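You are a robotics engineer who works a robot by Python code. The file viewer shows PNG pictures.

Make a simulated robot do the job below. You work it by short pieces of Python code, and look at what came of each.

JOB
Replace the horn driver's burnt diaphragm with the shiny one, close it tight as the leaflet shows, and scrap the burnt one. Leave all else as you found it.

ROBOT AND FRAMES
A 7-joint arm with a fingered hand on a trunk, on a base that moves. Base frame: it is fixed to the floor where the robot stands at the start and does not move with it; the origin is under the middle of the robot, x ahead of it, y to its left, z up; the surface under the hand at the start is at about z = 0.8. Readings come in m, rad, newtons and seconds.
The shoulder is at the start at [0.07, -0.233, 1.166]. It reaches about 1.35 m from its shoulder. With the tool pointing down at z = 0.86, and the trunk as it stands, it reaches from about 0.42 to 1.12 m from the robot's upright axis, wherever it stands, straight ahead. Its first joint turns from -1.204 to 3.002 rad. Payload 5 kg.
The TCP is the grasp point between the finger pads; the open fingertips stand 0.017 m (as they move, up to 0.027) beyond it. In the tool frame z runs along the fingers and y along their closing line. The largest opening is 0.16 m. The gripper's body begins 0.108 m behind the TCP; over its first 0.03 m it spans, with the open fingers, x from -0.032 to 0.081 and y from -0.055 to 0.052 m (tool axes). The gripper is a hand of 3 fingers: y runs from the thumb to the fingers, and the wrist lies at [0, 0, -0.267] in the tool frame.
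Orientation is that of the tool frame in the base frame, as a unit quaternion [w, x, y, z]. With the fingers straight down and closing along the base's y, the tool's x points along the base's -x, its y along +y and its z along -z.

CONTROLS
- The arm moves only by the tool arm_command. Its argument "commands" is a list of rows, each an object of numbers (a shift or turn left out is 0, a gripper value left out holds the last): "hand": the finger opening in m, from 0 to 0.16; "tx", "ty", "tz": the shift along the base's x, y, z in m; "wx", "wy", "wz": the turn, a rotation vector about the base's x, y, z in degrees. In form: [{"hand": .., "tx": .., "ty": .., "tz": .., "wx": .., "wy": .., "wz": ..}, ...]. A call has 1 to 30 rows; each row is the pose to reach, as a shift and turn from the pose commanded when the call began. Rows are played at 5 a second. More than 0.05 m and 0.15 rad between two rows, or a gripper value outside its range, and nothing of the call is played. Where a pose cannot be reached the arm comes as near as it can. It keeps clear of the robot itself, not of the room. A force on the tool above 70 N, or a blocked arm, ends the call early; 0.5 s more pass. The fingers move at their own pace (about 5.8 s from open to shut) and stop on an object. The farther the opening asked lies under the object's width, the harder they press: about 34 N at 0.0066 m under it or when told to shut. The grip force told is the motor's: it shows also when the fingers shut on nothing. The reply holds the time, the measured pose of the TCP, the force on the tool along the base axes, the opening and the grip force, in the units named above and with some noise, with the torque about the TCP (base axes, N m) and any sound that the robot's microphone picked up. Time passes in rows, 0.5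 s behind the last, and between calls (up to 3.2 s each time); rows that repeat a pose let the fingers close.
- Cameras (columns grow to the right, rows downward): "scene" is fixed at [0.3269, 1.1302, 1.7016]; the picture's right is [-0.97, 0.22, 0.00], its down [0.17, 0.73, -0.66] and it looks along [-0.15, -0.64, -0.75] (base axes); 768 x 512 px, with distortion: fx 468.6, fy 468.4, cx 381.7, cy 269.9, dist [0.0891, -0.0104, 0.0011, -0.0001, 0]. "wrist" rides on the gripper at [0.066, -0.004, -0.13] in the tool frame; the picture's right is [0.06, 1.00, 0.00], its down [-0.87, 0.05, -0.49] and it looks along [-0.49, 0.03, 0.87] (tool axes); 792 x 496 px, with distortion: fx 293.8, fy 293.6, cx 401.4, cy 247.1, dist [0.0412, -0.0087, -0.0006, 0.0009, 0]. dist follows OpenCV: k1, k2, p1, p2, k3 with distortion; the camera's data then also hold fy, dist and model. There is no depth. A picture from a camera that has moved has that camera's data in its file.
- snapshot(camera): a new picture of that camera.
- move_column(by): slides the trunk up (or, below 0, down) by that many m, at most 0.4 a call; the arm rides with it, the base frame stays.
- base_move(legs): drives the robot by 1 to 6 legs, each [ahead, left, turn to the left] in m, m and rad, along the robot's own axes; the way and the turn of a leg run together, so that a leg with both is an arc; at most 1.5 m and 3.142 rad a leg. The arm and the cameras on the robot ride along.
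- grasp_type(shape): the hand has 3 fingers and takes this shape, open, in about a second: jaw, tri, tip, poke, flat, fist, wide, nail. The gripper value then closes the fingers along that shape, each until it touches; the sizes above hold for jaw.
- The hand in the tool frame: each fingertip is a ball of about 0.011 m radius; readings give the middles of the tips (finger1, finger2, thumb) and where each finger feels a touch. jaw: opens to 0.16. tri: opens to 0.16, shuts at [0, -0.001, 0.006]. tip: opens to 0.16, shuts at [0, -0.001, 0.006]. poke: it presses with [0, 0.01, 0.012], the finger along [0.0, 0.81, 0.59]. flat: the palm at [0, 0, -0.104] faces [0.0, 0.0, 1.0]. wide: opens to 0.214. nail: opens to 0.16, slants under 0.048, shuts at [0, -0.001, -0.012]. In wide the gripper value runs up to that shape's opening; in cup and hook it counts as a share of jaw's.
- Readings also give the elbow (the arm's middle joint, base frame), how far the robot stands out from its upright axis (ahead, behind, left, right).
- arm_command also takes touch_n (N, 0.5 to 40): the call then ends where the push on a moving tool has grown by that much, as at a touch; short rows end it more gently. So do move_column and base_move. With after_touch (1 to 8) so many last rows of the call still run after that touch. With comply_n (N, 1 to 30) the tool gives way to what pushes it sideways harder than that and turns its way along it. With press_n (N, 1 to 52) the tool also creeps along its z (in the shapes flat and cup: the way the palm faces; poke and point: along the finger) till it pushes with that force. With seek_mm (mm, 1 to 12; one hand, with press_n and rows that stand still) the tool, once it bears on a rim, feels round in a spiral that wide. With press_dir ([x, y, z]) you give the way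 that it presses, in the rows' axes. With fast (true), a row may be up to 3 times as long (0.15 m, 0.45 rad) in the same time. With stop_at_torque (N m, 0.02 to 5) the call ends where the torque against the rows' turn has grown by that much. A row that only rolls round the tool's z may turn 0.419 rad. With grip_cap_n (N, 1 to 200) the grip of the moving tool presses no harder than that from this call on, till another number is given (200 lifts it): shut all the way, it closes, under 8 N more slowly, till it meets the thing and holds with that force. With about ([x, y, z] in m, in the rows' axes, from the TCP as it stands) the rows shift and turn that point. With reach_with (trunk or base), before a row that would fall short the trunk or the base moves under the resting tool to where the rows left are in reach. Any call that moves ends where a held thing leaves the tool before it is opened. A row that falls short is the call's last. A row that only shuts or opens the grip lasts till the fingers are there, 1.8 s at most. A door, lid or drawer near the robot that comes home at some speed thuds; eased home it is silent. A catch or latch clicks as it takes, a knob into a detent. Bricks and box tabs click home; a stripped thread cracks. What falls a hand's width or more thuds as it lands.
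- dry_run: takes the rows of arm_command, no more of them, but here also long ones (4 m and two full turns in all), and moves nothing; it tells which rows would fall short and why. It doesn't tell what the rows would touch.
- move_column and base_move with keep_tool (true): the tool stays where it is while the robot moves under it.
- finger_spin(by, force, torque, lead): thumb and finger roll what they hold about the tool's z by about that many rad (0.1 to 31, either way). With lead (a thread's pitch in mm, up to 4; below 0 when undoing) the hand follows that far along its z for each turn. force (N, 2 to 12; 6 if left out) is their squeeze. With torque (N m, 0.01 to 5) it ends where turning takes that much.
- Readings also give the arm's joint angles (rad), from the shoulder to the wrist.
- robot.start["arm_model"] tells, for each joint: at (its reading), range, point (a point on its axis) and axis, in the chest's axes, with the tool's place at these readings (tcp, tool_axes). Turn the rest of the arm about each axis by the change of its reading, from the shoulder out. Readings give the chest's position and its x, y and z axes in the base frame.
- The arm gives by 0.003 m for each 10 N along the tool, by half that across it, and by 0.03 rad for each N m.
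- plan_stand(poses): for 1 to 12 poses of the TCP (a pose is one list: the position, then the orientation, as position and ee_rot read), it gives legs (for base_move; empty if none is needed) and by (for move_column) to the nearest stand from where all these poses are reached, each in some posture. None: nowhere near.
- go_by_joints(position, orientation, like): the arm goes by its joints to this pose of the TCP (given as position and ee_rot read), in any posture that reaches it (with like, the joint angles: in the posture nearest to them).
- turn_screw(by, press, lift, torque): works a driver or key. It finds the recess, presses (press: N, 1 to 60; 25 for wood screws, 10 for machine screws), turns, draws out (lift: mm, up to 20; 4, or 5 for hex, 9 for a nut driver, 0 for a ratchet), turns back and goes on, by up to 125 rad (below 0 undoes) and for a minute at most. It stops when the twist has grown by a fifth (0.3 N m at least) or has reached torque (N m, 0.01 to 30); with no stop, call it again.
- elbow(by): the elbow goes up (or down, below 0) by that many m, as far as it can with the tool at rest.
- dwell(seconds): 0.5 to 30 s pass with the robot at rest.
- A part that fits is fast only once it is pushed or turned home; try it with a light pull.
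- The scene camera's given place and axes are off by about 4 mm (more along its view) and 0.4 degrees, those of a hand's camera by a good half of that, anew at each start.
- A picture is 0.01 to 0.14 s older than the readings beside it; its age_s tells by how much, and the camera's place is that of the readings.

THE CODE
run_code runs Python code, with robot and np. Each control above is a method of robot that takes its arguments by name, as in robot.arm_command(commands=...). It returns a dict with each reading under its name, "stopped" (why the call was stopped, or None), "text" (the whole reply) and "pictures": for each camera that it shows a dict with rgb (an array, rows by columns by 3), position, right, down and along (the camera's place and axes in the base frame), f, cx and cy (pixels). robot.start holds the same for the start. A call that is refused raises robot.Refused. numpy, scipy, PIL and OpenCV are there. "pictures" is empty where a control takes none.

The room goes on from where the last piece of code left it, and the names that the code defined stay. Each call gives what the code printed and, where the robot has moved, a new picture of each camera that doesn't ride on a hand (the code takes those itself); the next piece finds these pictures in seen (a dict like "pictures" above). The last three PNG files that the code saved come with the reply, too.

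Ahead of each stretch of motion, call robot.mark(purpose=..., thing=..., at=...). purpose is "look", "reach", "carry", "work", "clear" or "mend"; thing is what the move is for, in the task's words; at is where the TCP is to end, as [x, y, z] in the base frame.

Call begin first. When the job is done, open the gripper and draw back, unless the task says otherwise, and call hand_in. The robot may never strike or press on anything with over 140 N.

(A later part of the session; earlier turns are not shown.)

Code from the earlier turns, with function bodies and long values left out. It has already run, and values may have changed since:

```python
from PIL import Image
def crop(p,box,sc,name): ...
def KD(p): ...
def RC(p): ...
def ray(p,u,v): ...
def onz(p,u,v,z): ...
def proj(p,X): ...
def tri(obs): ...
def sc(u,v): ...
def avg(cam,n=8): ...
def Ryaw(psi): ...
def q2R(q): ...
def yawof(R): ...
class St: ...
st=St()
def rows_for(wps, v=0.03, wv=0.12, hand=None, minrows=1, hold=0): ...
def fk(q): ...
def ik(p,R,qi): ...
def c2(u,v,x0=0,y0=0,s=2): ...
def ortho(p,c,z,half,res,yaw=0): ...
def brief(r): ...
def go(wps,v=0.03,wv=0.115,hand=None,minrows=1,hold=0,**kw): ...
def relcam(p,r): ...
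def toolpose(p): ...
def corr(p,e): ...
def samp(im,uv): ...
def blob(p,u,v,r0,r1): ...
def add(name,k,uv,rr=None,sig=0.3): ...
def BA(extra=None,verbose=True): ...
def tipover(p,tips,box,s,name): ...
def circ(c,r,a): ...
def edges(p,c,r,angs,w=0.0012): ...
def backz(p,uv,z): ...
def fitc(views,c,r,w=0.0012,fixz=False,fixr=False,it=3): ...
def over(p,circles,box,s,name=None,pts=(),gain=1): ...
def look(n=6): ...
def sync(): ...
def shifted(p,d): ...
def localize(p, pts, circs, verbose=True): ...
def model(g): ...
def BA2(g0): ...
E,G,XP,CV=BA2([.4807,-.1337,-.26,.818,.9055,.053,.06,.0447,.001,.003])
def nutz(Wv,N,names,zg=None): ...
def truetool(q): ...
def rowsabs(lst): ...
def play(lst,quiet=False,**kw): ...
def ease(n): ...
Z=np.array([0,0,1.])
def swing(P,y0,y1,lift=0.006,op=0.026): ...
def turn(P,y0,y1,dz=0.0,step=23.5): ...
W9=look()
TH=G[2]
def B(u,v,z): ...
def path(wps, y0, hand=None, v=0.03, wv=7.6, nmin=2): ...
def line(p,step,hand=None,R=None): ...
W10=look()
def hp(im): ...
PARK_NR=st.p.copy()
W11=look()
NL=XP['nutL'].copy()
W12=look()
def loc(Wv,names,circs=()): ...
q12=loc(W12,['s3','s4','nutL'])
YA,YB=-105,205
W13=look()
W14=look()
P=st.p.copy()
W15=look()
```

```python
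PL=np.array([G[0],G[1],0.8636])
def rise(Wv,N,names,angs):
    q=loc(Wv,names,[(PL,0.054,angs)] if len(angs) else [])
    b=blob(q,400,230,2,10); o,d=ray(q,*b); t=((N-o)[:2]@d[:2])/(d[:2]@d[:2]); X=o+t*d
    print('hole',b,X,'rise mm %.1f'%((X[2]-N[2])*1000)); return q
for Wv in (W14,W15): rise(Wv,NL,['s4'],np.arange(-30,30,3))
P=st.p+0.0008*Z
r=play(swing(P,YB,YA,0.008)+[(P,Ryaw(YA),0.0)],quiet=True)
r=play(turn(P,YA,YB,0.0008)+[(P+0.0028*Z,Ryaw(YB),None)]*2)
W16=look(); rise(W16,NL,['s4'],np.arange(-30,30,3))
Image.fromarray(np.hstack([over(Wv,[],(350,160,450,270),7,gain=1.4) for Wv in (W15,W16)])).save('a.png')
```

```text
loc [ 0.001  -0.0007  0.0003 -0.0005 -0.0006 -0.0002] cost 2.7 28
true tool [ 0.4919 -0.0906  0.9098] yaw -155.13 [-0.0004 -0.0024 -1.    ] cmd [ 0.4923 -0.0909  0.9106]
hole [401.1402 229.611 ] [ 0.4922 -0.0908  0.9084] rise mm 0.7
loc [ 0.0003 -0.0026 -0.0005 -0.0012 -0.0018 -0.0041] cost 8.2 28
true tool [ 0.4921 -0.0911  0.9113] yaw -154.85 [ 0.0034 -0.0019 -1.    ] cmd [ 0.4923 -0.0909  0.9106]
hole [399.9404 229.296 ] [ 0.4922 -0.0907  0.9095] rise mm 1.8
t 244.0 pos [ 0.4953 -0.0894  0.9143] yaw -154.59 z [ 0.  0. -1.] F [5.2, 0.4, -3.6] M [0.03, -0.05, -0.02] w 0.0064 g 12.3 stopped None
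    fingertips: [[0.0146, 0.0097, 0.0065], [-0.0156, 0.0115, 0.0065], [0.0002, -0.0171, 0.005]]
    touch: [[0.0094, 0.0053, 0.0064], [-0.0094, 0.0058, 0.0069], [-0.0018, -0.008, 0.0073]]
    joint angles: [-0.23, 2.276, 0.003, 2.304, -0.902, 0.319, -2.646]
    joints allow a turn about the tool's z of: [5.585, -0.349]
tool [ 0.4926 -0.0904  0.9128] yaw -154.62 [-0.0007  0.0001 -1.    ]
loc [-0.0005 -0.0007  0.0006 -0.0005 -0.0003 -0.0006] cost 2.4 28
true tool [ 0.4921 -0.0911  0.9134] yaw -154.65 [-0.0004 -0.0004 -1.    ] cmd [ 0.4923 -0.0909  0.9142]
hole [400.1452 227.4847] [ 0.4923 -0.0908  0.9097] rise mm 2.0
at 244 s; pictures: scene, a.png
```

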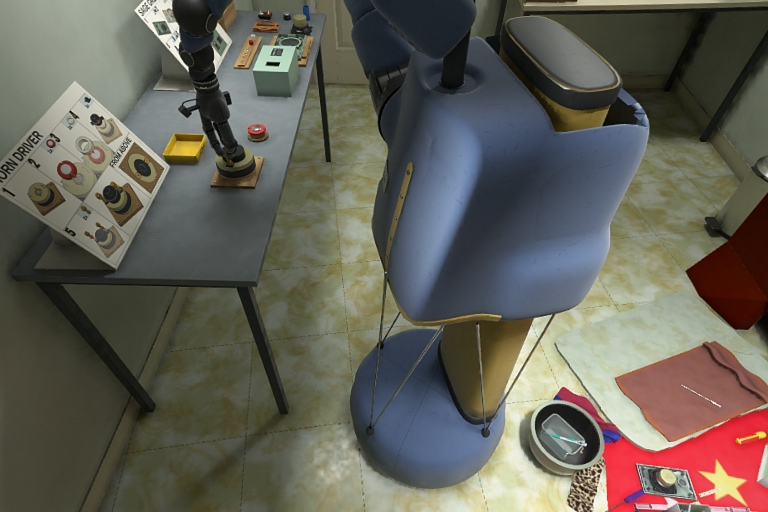

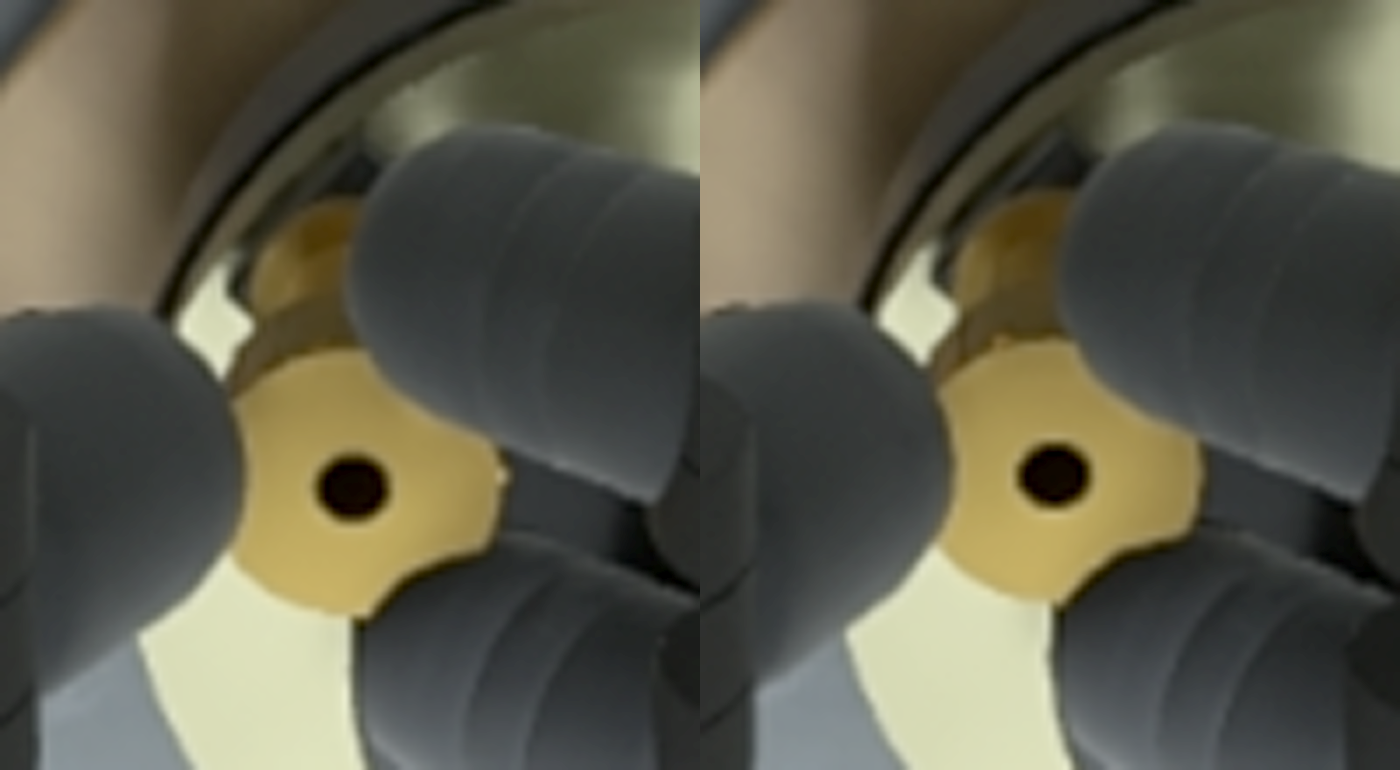

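```python
P=np.array([NL[0],NL[1],0.9107])
r=play(swing(P,YB,YA,0.008)+[(P,Ryaw(YA),0.0)],quiet=True,grip_cap_n=10)
r=play(turn(P,YA,YB,0.0007))
P=st.p.copy()
r=play(swing(P,YB,YA,0.008)+[(P,Ryaw(YA),0.0)],quiet=True)
r=play(turn(P,YA,YB,0.0007)+[(P+0.0027*Z,Ryaw(YB),None)]*2)
W17=look(); rise(W17,NL,['s4'],np.arange(-30,30,3))
Image.fromarray(np.hstack([over(Wv,[],(350,160,450,270),7,gain=1.4) for Wv in (W16,W17)])).save('a.png')
```

```text
t 255.1 pos [ 0.4929 -0.0898  0.9104] yaw -154.46 z [ 0.003  0.007 -1.   ] F [3.1, -0.1, -0.4] M [0.01, -0.01, -0.01] w 0.0087 g 9.5 stopped None
    fingertips: [[0.0158, 0.009, 0.0065], [-0.0149, 0.0099, 0.0064], [0.0001, -0.0196, 0.0033]]
    touch: [[0.0071, 0.0055, 0.006], [-0.0081, 0.0061, 0.006], [-0.0009, -0.0085, 0.0035]]
    joint angles: [-0.232, 2.264, 0.005, 2.302, -0.906, 0.316, -2.653]
    joints allow a turn about the tool's z of: [5.585, -0.349]
t 265.2 pos [ 0.4929 -0.0897  0.9126] yaw -155.18 z [ 0.  0. -1.] F [-0.1, -0.8, -0.9] M [-0.03, 0.03, -0.04] w 0.0084 g 7.1 stopped None
    fingertips: [[0.0147, 0.011, 0.006], [-0.0149, 0.0106, 0.0072], [0.0004, -0.0187, 0.005]]
    touch: [[0.0071, 0.0054, 0.0054], [-0.0085, 0.006, 0.0073], [-0.0023, -0.0108, 0.0053]]
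    joint angles: [-0.234, 2.276, 0.007, 2.304, -0.904, 0.318, -2.637]
    joints allow a turn about the tool's z of: [5.585, -0.349]
tool [ 0.4927 -0.0901  0.9133] yaw -155.02 [ 0.    -0.002 -1.   ]
loc [-0.0005 -0.0007  0.0007 -0.0005 -0.0002 -0.0005] cost 3.2 28
true tool [ 0.4922 -0.0908  0.9139] yaw -155.05 [ 0.0002 -0.0026 -1.    ] cmd [ 0.4923 -0.0909  0.9141]
hole [399.6738 228.8733] [ 0.492  -0.0904  0.9113] rise mm 3.6
at 265 s; pictures: scene, a.png
```

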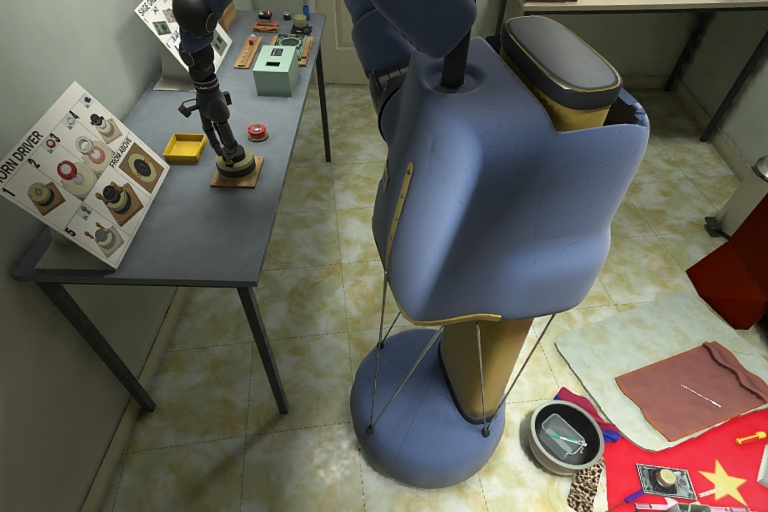

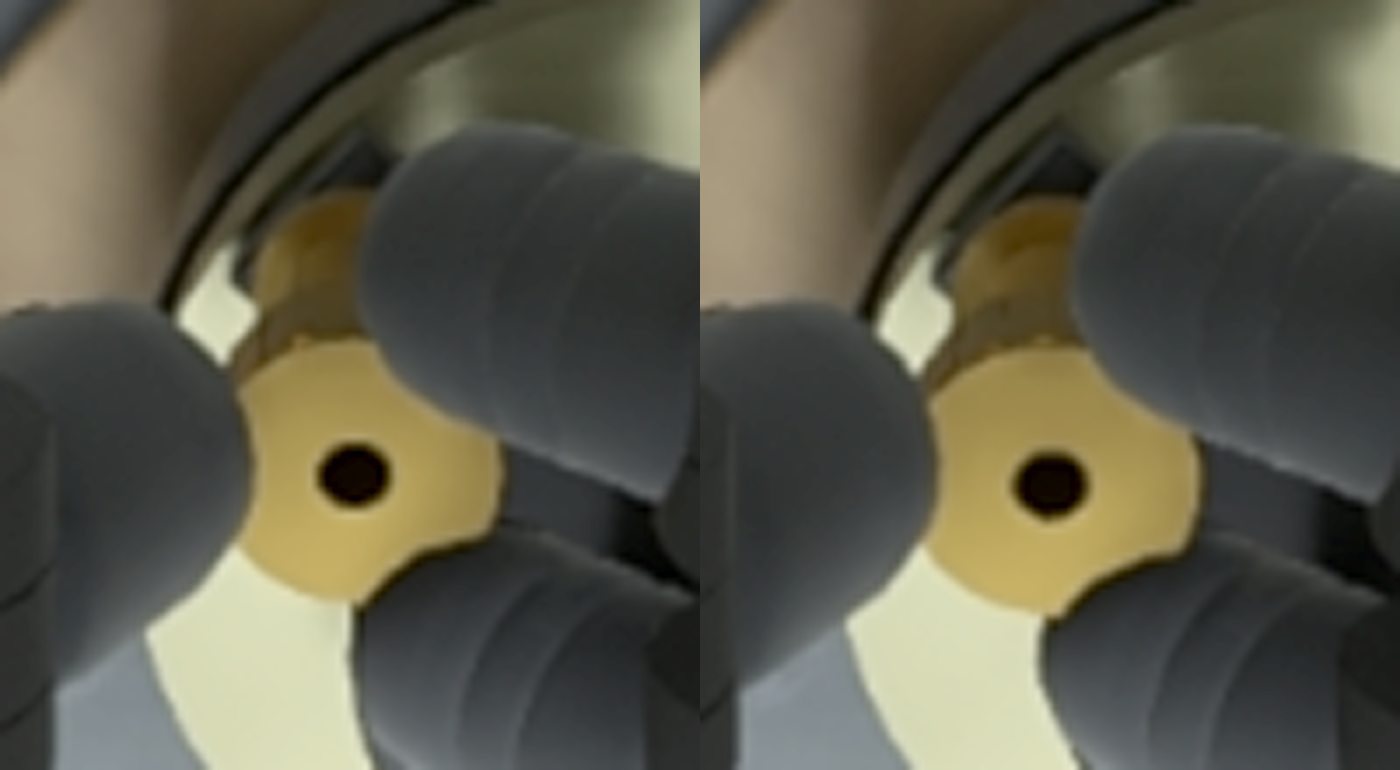

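```python
PARK_NL=B(0.04,0.125,0.8435)
robot.mark(purpose='carry',thing="left thumb nut",at=PARK_NL.tolist())
P0=st.p.copy()
r=play([(P0+d*Z,st.R,None) for d in (0.001,0.002,0.004,0.007,0.011,0.015,0.019,0.023)],touch_n=3.5)
W18=look(); print(blob(W18,399,229,2,10))
Image.fromarray(np.hstack([over(Wv,[],(350,160,450,270),7,gain=1.4) for Wv in (W9,W18)])).save('a.png')
crop(avg('scene'),(195,100,275,190),10,'b.png')
print(robot.dry_run(commands=rowsabs(path([(B(0.03,0.11,0.93),150),(PARK_NL+0.045*Z,90),(PARK_NL+0.008*Z,75)],205)))['text'])
```

```text
t 268.0 pos [ 0.4938 -0.0895  0.9358] yaw -155.29 z [ 0.  0. -1.] F [0.8, -0.2, -0.8] M [0.03, 0.01, 0.04] w 0.0085 g 7.3 stopped None
    fingertips: [[0.0147, 0.011, 0.006], [-0.0149, 0.0106, 0.0072], [0.0004, -0.0189, 0.0043]]
    touch: [[0.008, 0.0054, 0.0059], [-0.0082, 0.0056, 0.0072], [-0.0014, -0.01, 0.0047]]
    joint angles: [-0.192, 2.288, 0.009, 2.3, -0.92, 0.361, -2.639]
    joints allow a turn about the tool's z of: [5.585, -0.349]
tool [ 0.4915 -0.0891  0.9361] yaw -155.21 [-0.001  -0.0012 -1.    ]
[399.8061 228.8667]
every row is in reach
fingertips at the last pose, as now bent (base frame): [[0.538, -0.033, 0.844], [0.545, -0.004, 0.843], [0.57, -0.027, 0.846]]
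at 268 s; pictures: scene, a.png, b.png
```

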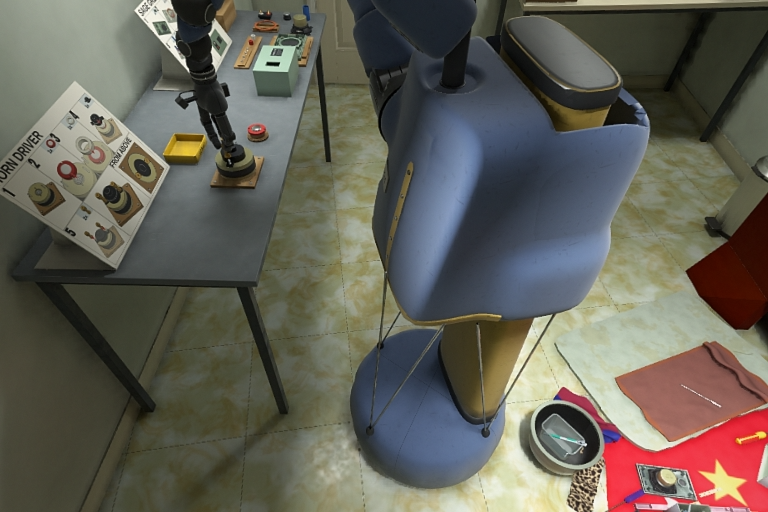

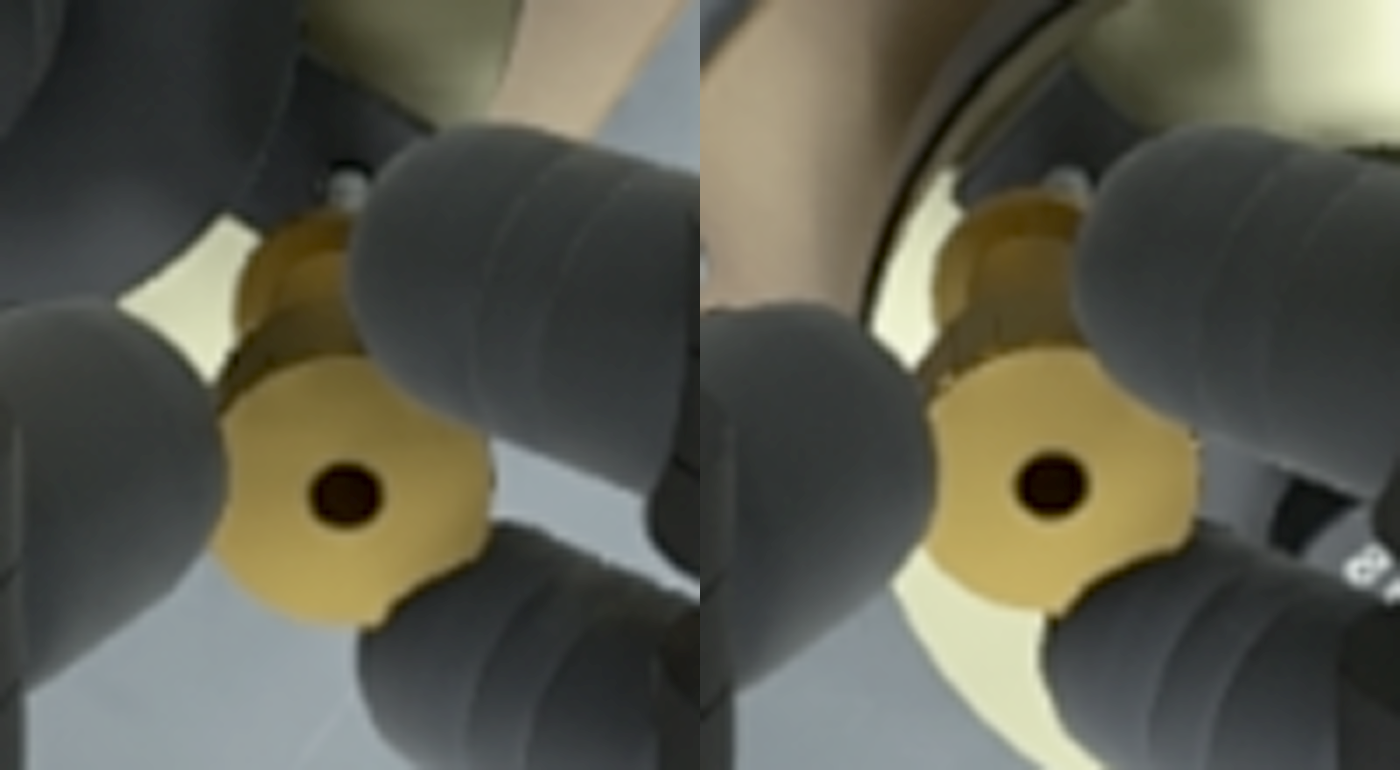

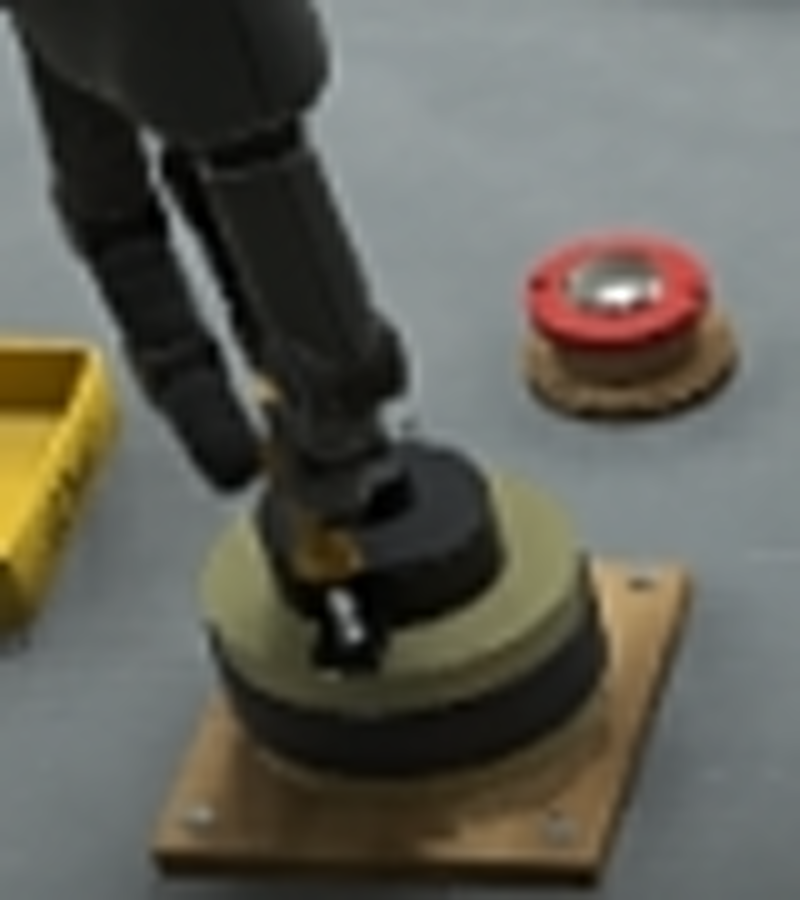

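```python
r=play(path([(B(0.03,0.11,0.93),150),(PARK_NL+0.045*Z,90),(PARK_NL+0.007*Z,75)],205),quiet=True)
r=play(line(PARK_NL-0.004*Z,0.001),touch_n=2)
W19=look(); print(blob(W19,399,229,2,10))
Image.fromarray(np.hstack([over(Wv,[],(350,160,450,270),7,gain=1.4) for Wv in (W10,W19)])).save('a.png')
crop(avg('scene'),(175,130,275,220),10,'b.png')
```

```text
t 274.7 pos [ 0.5531 -0.0213  0.8424] yaw 75.05 z [ 0.002  0.001 -1.   ] F [0.7, 0.7, 0.7] M [0.01, -0.02, 0.02] w 0.0094 g 6.9 stopped stopped in row 10: the force on the tool changed by as much as was asked; the commanded pose now lies on the row's line, as far along as the tool got
    fingertips: [[0.0147, 0.011, 0.006], [-0.0155, 0.0104, 0.0074], [-0.0002, -0.0202, 0.0037]]
    touch: [[0.0076, 0.0052, 0.0057], [-0.0086, 0.0061, 0.0062], [-0.0023, -0.0099, 0.0051]]
    joint angles: [-0.592, 2.281, 0.297, 2.241, -0.897, 0.202, -0.243]
    joints allow a turn about the tool's z of: [3.142, -2.793]
    stopped in row 10: the force on the tool changed by as much as was asked; the commanded pose now lies on the row's line, as far along as the tool got
tool [ 0.551  -0.0211  0.8436] yaw 75.02 [-0.0008  0.0017 -1.    ]
[399.0363 229.2919]
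at 275 s; pictures: scene, a.png, b.png
```

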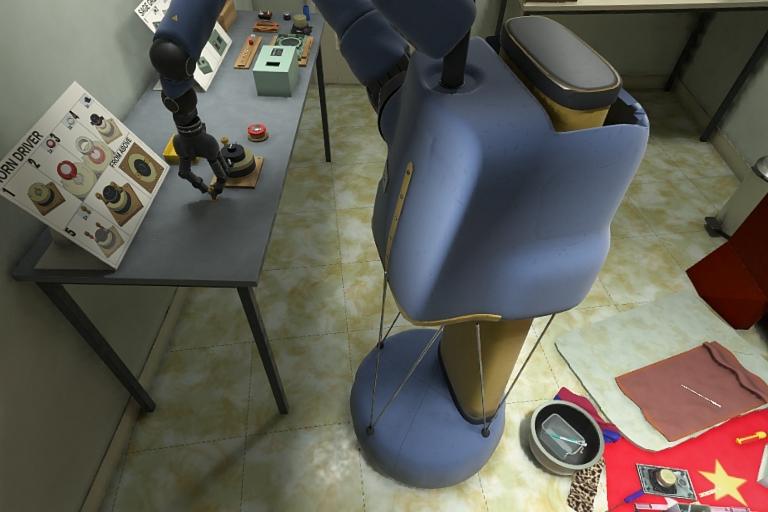

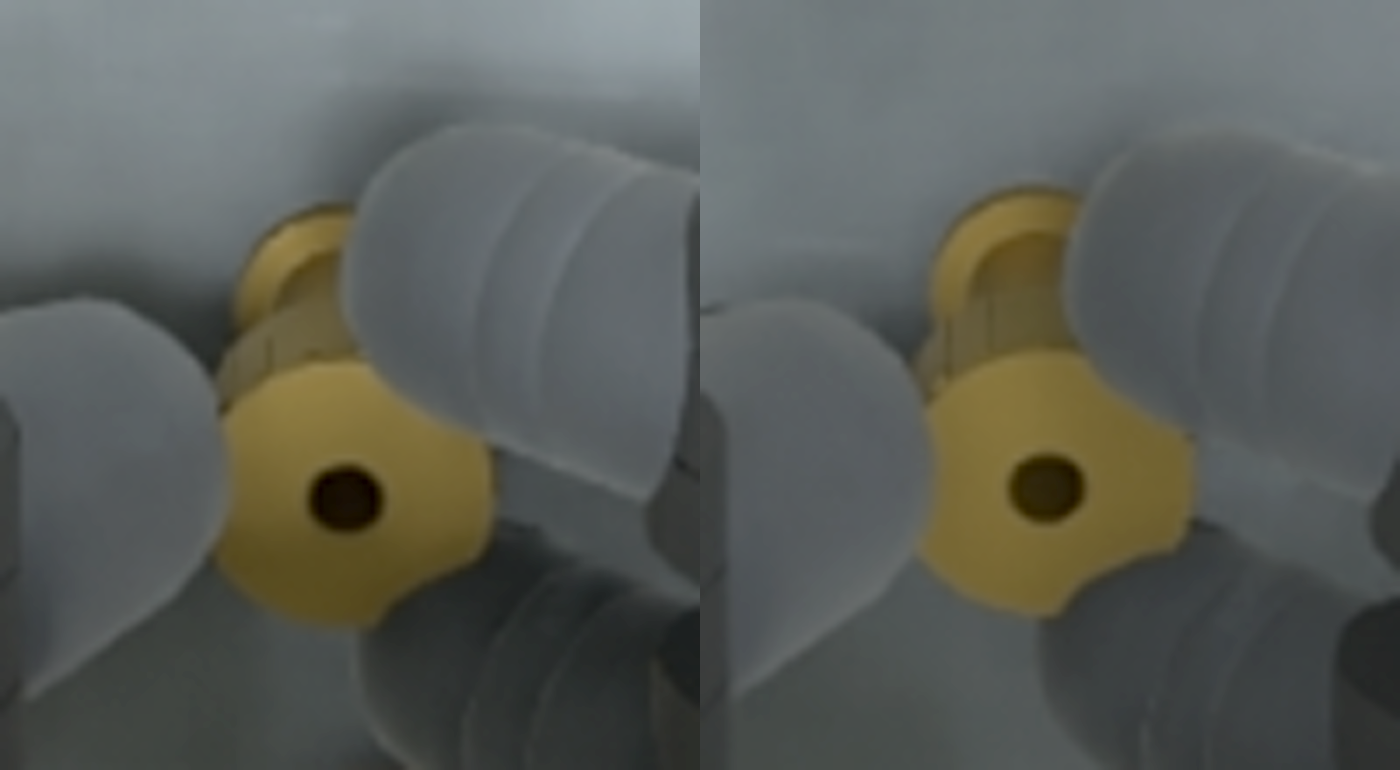

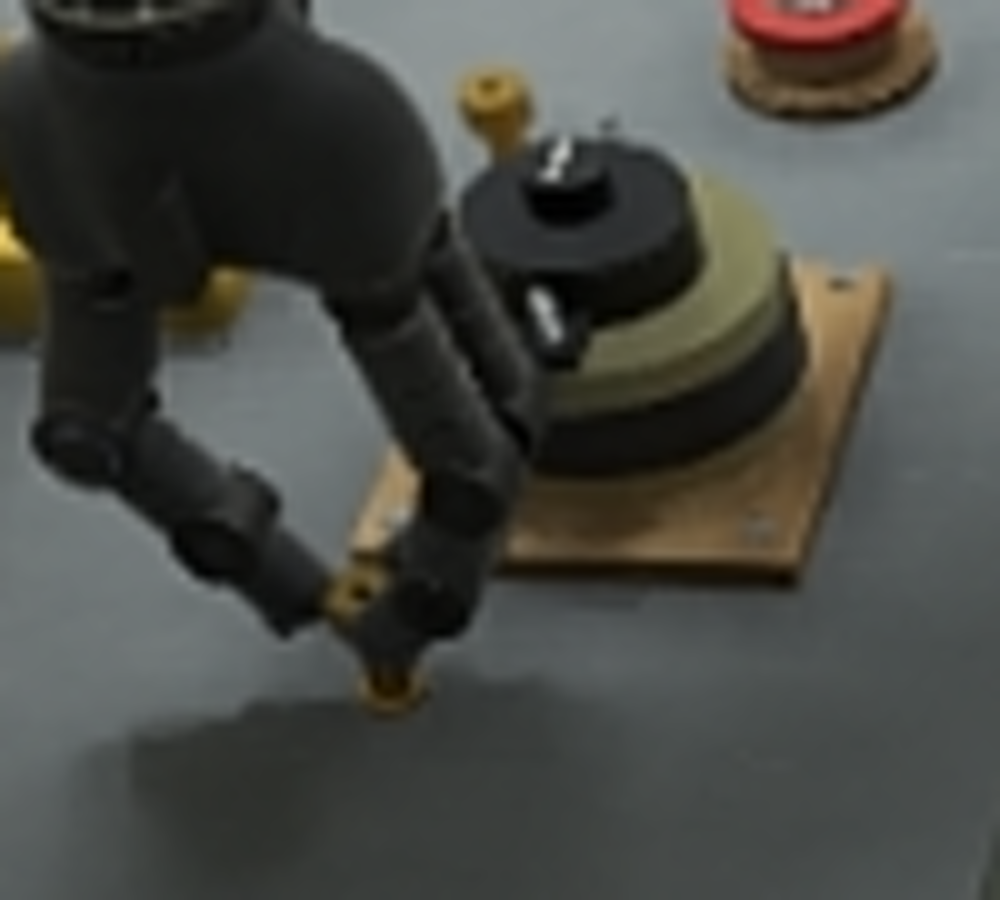

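```python
st.p=np.array([PARK_NL[0],PARK_NL[1],0.8432]); st.R=Ryaw(75); PARK_NL=st.p.copy()
robot.mark(purpose='clear',thing="left thumb nut",at=(PARK_NL+0.03*Z).tolist())
r=play([(st.p,st.R,0.03)]+line(PARK_NL+0.03*Z,0.012,0.03),quiet=True)
W20=look(); over(W20,[],(330,130,470,280),6,'a.png',gain=1.3); print(backz(W20,[blob(W20,*proj(W20,PARK_NL)[0],2,9)],0.8422))
robot.mark(purpose='reach',thing="horn driver's cover",at=B(0,0,0.8835).tolist())
YD=90+np.degrees(TH)
r=play(path([(B(0.035,0.105,0.915),YD),(B(0.012,0.04,0.94),YD),(B(0,0,0.93),YD)],75,0.085,v=0.022))
W21=look(); crop(W21,(280,110,520,330),5,'b.png')
q21=loc(W21,['s1','s2'],[(PL,0.054,np.r_[np.arange(205,240,3),np.arange(270,305,3)])])
```

```text
tool [ 0.5507 -0.0205  0.8739] yaw 75.05 [ 0.0013  0.0031 -1.    ]
[[ 0.5539 -0.0228  0.8422]]
t 279.0 pos [ 0.481  -0.1314  0.9282] yaw 75.05 z [ 0.002  0.004 -1.   ] F [0.5, 0.3, 0.1] M [-0.02, -0.02, 0.02] w 0.0853 g 0.1 stopped None
    fingertips: [[0.0152, 0.0532, 0.0071], [-0.0144, 0.0535, 0.0074], [0.0001, -0.0547, 0.0054]]
    joint angles: [-0.113, 2.117, 0.002, 2.269, -1.112, 0.328, -0.497]
    joints allow a turn about the tool's z of: [3.491, -2.443]
tool [ 0.4806 -0.1317  0.9287] yaw 75.01 [ 0.0019  0.0063 -1.    ]
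loc [-0.0007  0.0013 -0.0005  0.0002  0.0001  0.001 ] cost 2.0 34
true tool [ 0.4798 -0.1304  0.9283] yaw 75.07 [ 0.0018  0.0066 -1.    ] cmd [ 0.481  -0.1335  0.93  ]
at 279 s; pictures: scene, a.png, b.png
```

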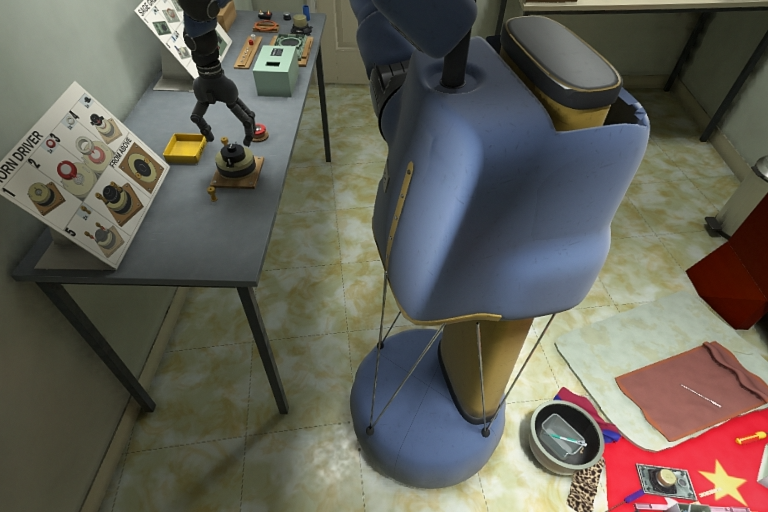

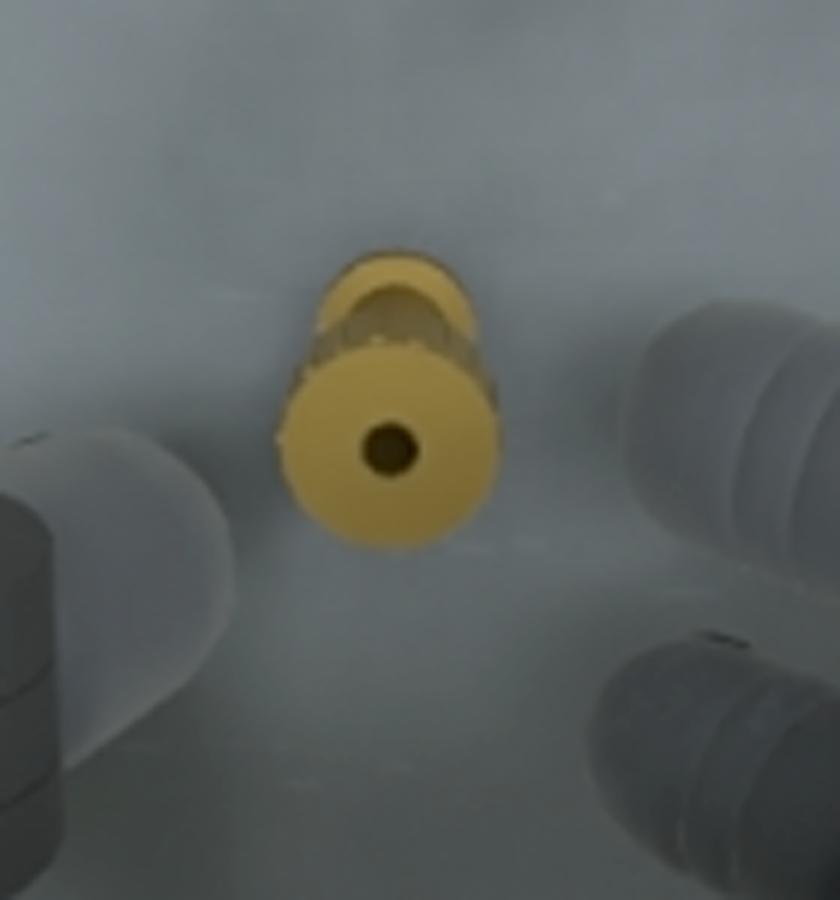

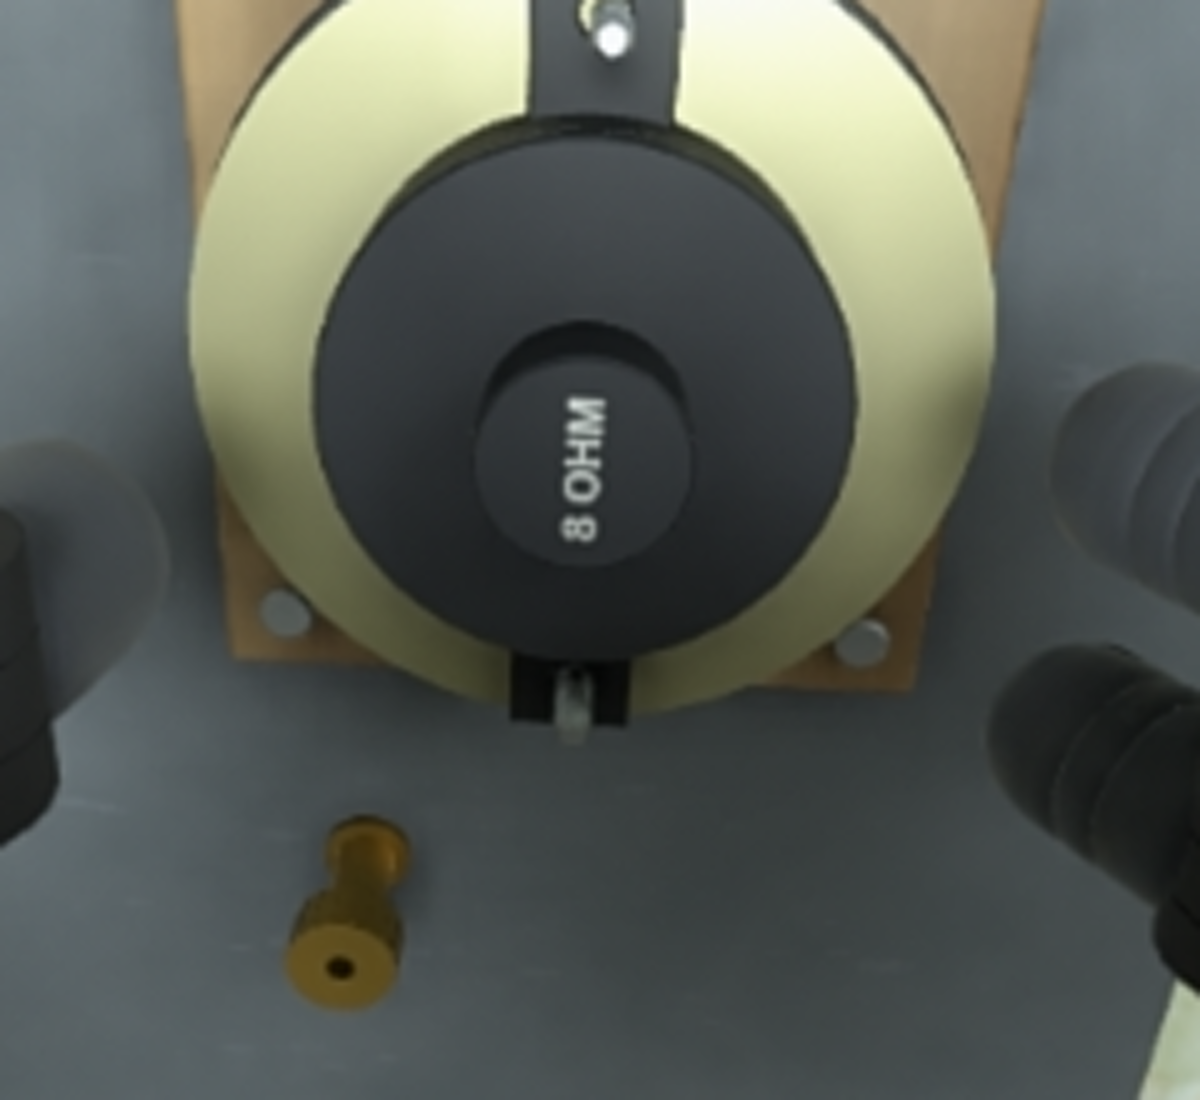

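```python
PARK_NL=backz(q21,[blob(q21,*c2(340,967,280,110,5),1,6)],0.8422)[0]; print('nutL parked',PARK_NL)
st.p=0.5*(st.p+truetool(q21)[0])
r=play(path([(B(0,0,0.8845),YD)],YD,0.078,v=0.012))
W22=look(); crop(W22,(250,70,550,330),4,'a.png')
q22=loc(W22,['s1','s2'],[(PL,0.054,np.r_[np.arange(205,240,3),np.arange(270,305,3)])])
print(fitc([(q22,np.r_[np.arange(10,55,3),np.arange(95,125,3)])],B(0,0,0.8843),0.0334,0.002,fixz=True,fixr=True))
```

```text
nutL parked [ 0.5531 -0.0231  0.8422]
t 280.3 pos [ 0.4808 -0.1346  0.8831] yaw 75.05 z [ 0.     0.003 -1.   ] F [0.7, 0.1, 0.0] M [0.03, 0.0, -0.01] w 0.0776 g 0.1 stopped None
    fingertips: [[0.0152, 0.0493, 0.0075], [-0.0149, 0.0497, 0.0074], [-0.0005, -0.0509, 0.0048]]
    joint angles: [-0.19, 2.086, -0.003, 2.267, -1.08, 0.246, -0.496]
    joints allow a turn about the tool's z of: [3.491, -2.443]
tool [ 0.4798 -0.1324  0.8831] yaw 75.16 [-0.001   0.0048 -1.    ]
loc [ 0.0005 -0.0005  0.0014 -0.0008 -0.0004 -0.0013] cost 2.9 34
true tool [ 0.4804 -0.133   0.8845] yaw 75.09 [-0.0006  0.0039 -1.    ] cmd [ 0.481  -0.1335  0.8845]
(array([ 0.4816, -0.1342,  0.8843,  0.0334]), 0.028, 25)
at 280 s; pictures: scene, a.png
```

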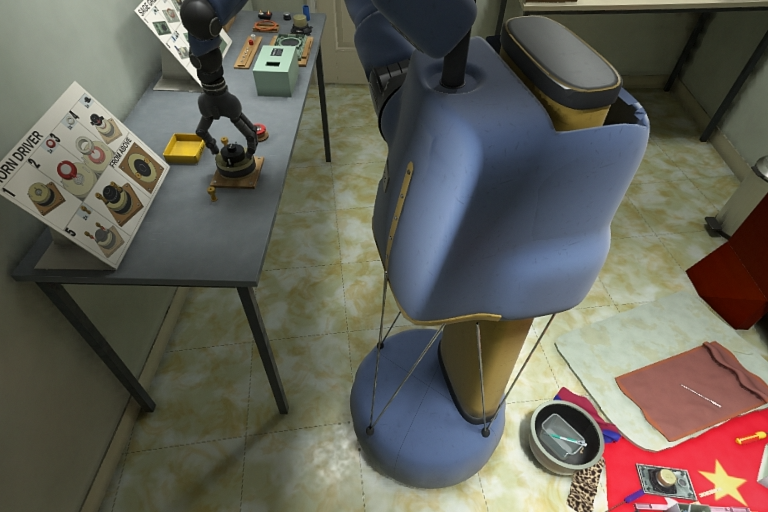

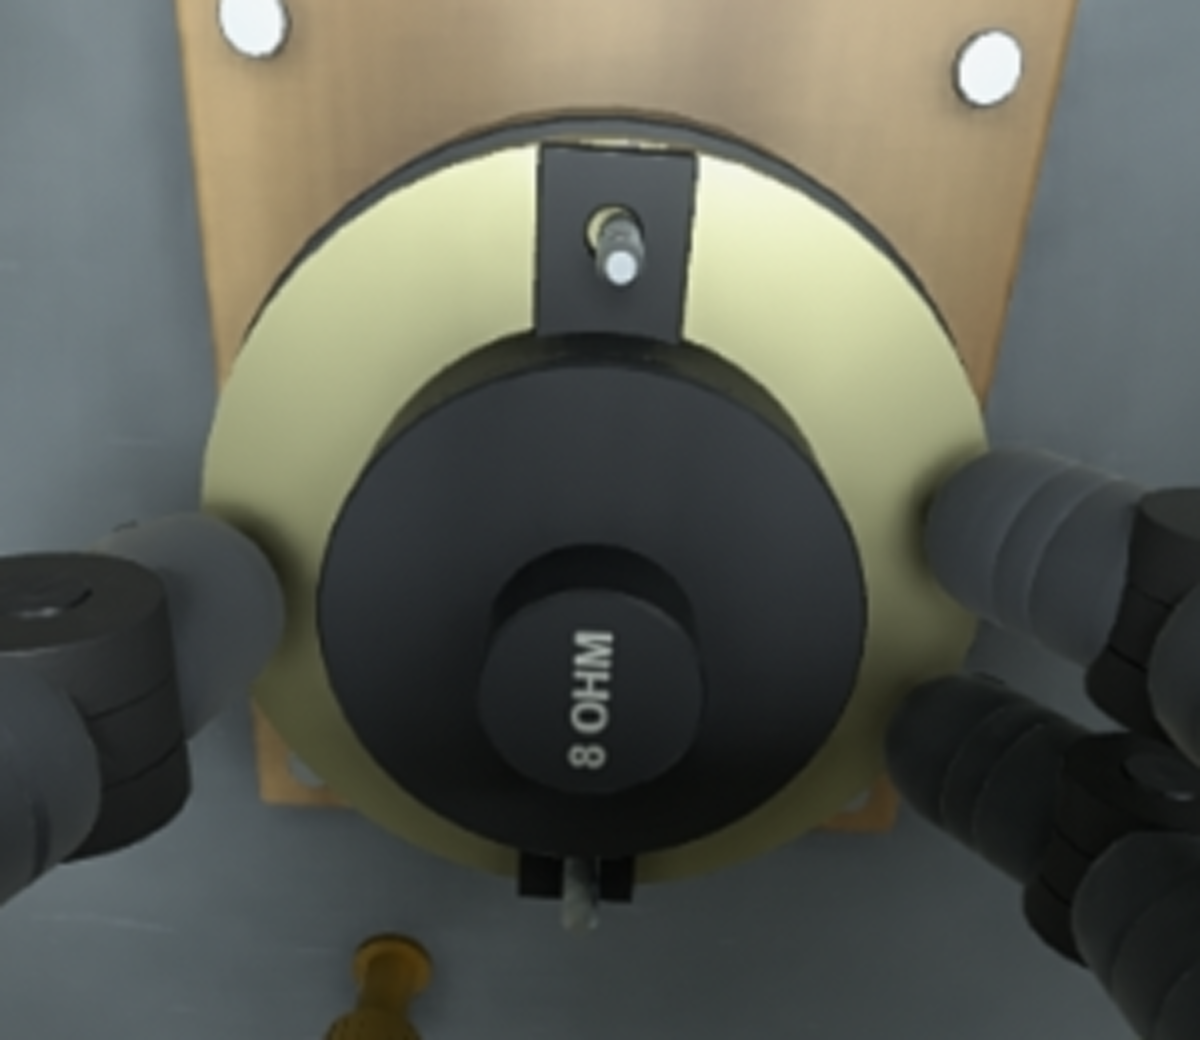

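```python
st.p=truetool(q22)[0]
P=np.array([0.4812,-0.1338,0.8842])
r=play([(P,st.R,0.07),(P,st.R,0.04),(P,st.R,0.04)],grip_cap_n=12)
W23=look(); q23=loc(W23,['s1','s2'],[(PL,0.054,np.r_[np.arange(205,240,3),np.arange(270,305,3)])])
PARK_C=B(0.125,0.055,0.825)
robot.mark(purpose='carry',thing="horn driver's cover",at=PARK_C.tolist())
r=play([(P+d*Z,st.R,None) for d in (0.001,0.003,0.006,0.01,0.015,0.02,0.025,0.03)],touch_n=6)
W24=look()
Image.fromarray(np.hstack([over(Wv,[],(290,80,510,320),3.5,gain=1.3) for Wv in (W23,W24)])).save('a.png')
crop(avg('scene'),(185,110,275,200),10,'b.png')
```

```text
t 281.5 pos [ 0.482  -0.1354  0.883 ] yaw 75.05 z [ 0.     0.003 -1.   ] F [0.6, -0.8, -0.1] M [-0.03, -0.01, -0.03] w 0.0592 g 12.0 stopped None
    mean force: [0.6, -0.38, 0.1]
    fingertips: [[0.0155, 0.0402, 0.0064], [-0.0155, 0.0394, 0.0054], [0.0003, -0.0412, 0.0044]]
    touch: [[0.0116, 0.0319, 0.0057], [-0.013, 0.0315, 0.0065], [-0.0006, -0.0323, 0.0054]]
    joint angles: [-0.188, 2.084, -0.005, 2.265, -1.08, 0.244, -0.497]
    joints allow a turn about the tool's z of: [3.491, -2.443]
tool [ 0.4815 -0.1352  0.8832] yaw 75.01 [-0.0003  0.0039 -1.    ]
loc [-0.0007  0.0013  0.0006 -0.0006 -0.0001  0.0006] cost 2.4 34
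true tool [ 0.4807 -0.1339  0.8837] yaw 75.04 [-0.0002  0.0033 -1.    ] cmd [ 0.4812 -0.1338  0.8842]
t 283.5 pos [ 0.483  -0.1339  0.9127] yaw 75.05 z [ 0.     0.003 -1.   ] F [-0.3, -0.4, -0.4] M [-0.01, 0.0, 0.04] w 0.0592 g 12.2 stopped None
    fingertips: [[0.0155, 0.0402, 0.0064], [-0.0155, 0.0394, 0.0054], [0.0003, -0.0412, 0.0044]]
    touch: [[0.0122, 0.0324, 0.0057], [-0.0127, 0.0333, 0.0054], [-0.0014, -0.0326, 0.0049]]
    joint angles: [-0.138, 2.107, 0.0, 2.265, -1.105, 0.3, -0.499]
    joints allow a turn about the tool's z of: [3.491, -2.443]
tool [ 0.4814 -0.1337  0.9136] yaw 75.13 [-0.0005  0.0032 -1.    ]
at 284 s; pictures: scene, a.png, b.png
```

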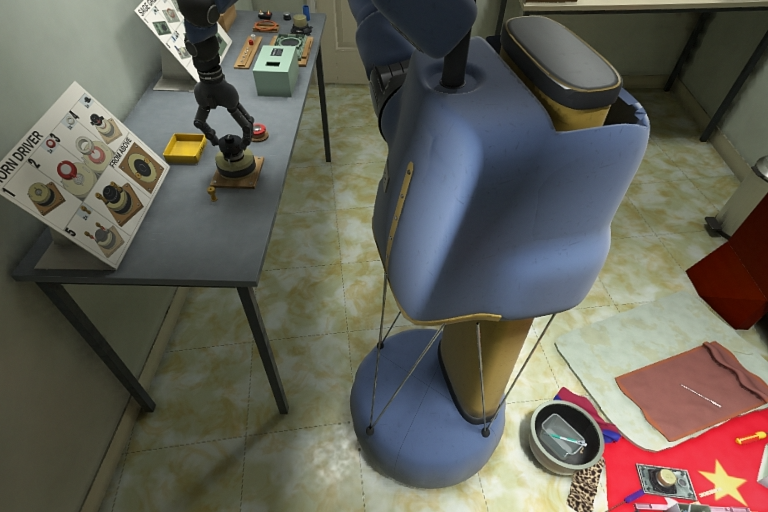

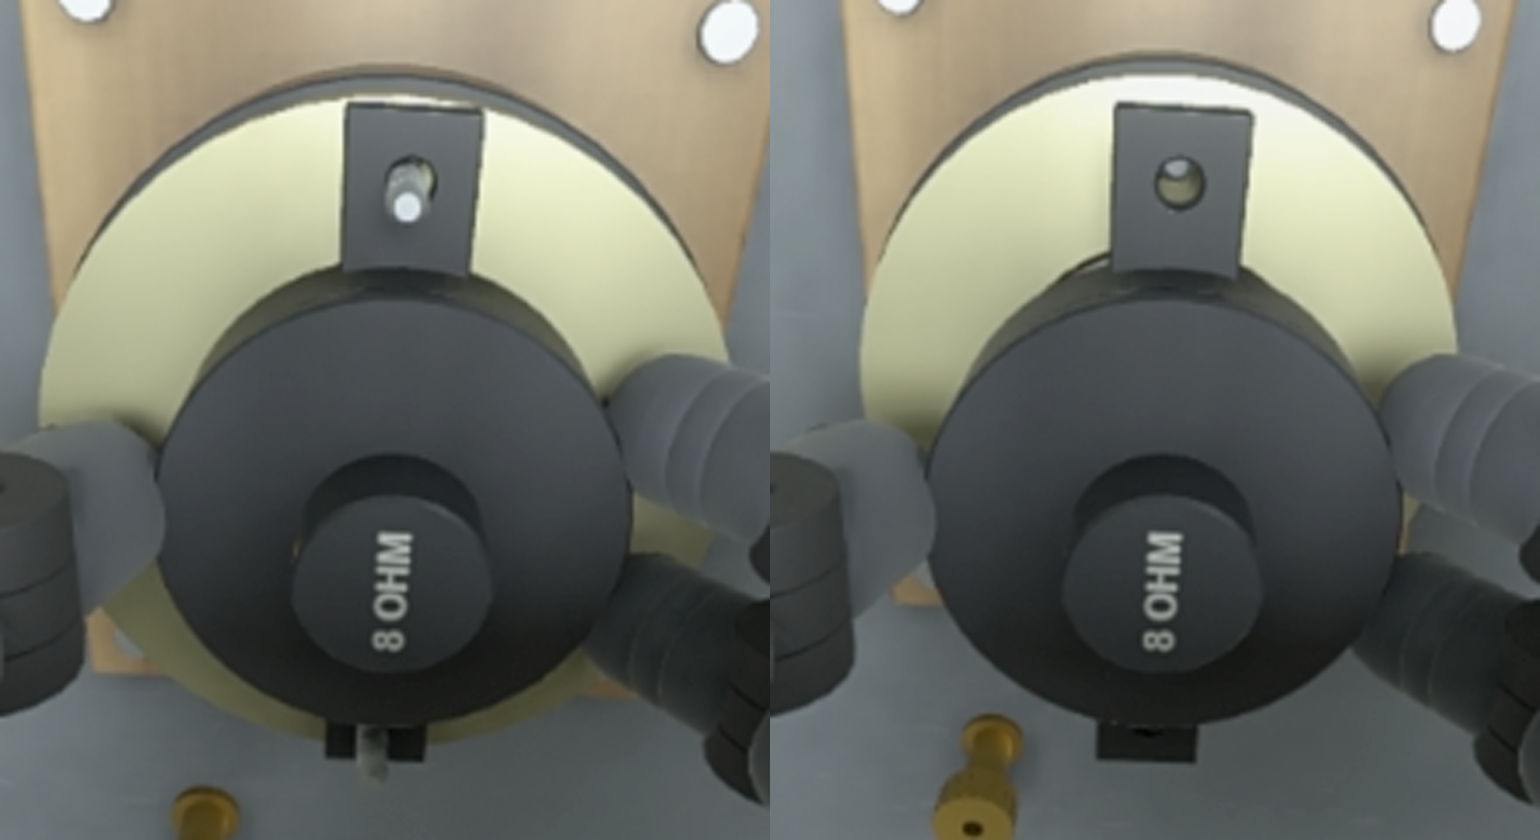

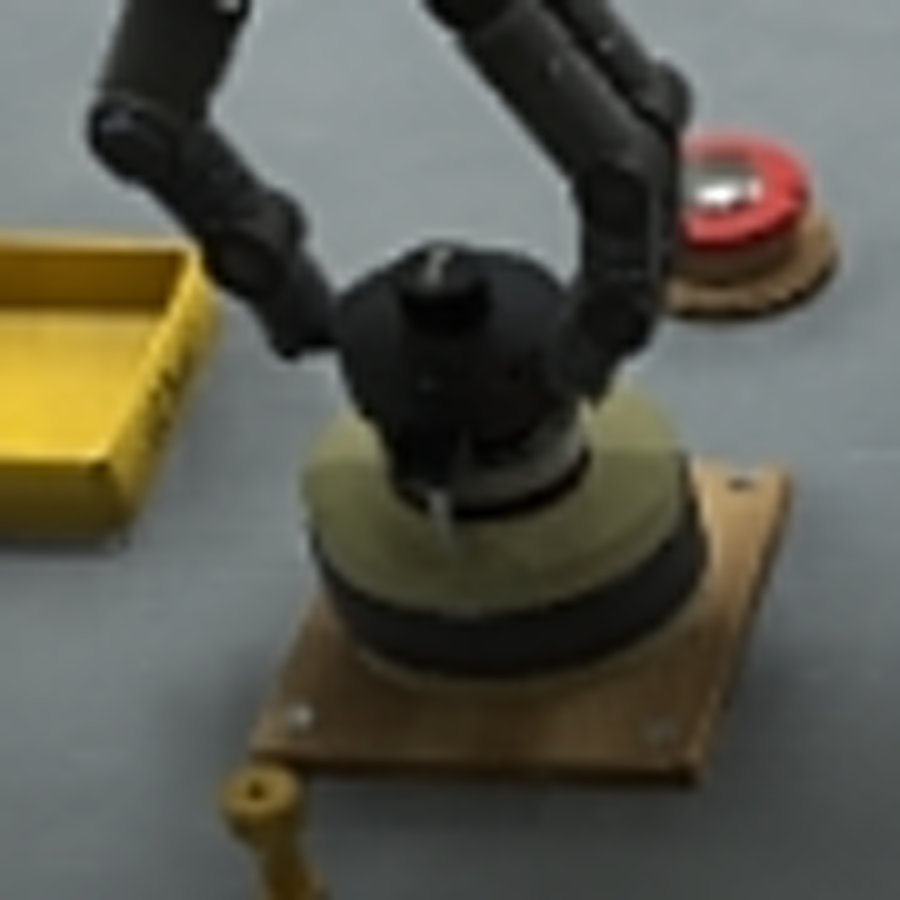

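```python
PARK_C=B(0.105,0.185,0.8243)
L=path([(B(0.07,0.12,0.915),YD),(PARK_C+0.045*Z,YD),(PARK_C+0.006*Z,YD)],YD)
t=robot.dry_run(commands=rowsabs(L))['text']; print(t)
if t.startswith('every'):
    robot.mark(purpose='carry',thing="horn driver's cover",at=PARK_C.tolist())
    r=play(L,quiet=True)
    r=play(line(PARK_C-0.004*Z,0.0012),touch_n=2.5)
    W25=look(); crop(W25,(0,0,792,496),2,'a.png')
    crop(avg('scene'),(160,120,275,235),8,'b.png')
```

```text
every row is in reach
fingertips at the last pose, as now bent (base frame): [[0.589, 0.013, 0.824], [0.597, 0.042, 0.824], [0.671, 0.007, 0.826]]
t 288.4 pos [0.6316 0.0174 0.8235] yaw 75.05 z [ 0.     0.003 -1.   ] F [-0.1, -0.3, 0.0] M [0.02, 0.02, -0.01] w 0.0592 g 12.2 stopped stopped in row 9: the force on the tool changed by as much as was asked; the commanded pose now lies on the row's line, as far along as the tool got
    fingertips: [[0.0155, 0.0402, 0.0064], [-0.0155, 0.0394, 0.0054], [0.0003, -0.0412, 0.0044]]
    touch: [[0.0121, 0.0325, 0.006], [-0.0129, 0.0322, 0.0058], [-0.0011, -0.0318, 0.0054]]
    joint angles: [-0.782, 2.365, 0.459, 2.091, -0.894, 0.232, -0.216]
    joints allow a turn about the tool's z of: [3.316, -2.793]
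    stopped in row 9: the force on the tool changed by as much as was asked; the commanded pose now lies on the row's line, as far along as the tool got
tool [0.6305 0.0182 0.8231] yaw 75.13 [ 0.      0.0041 -1.    ]
at 288 s; pictures: scene, a.png, b.png
```

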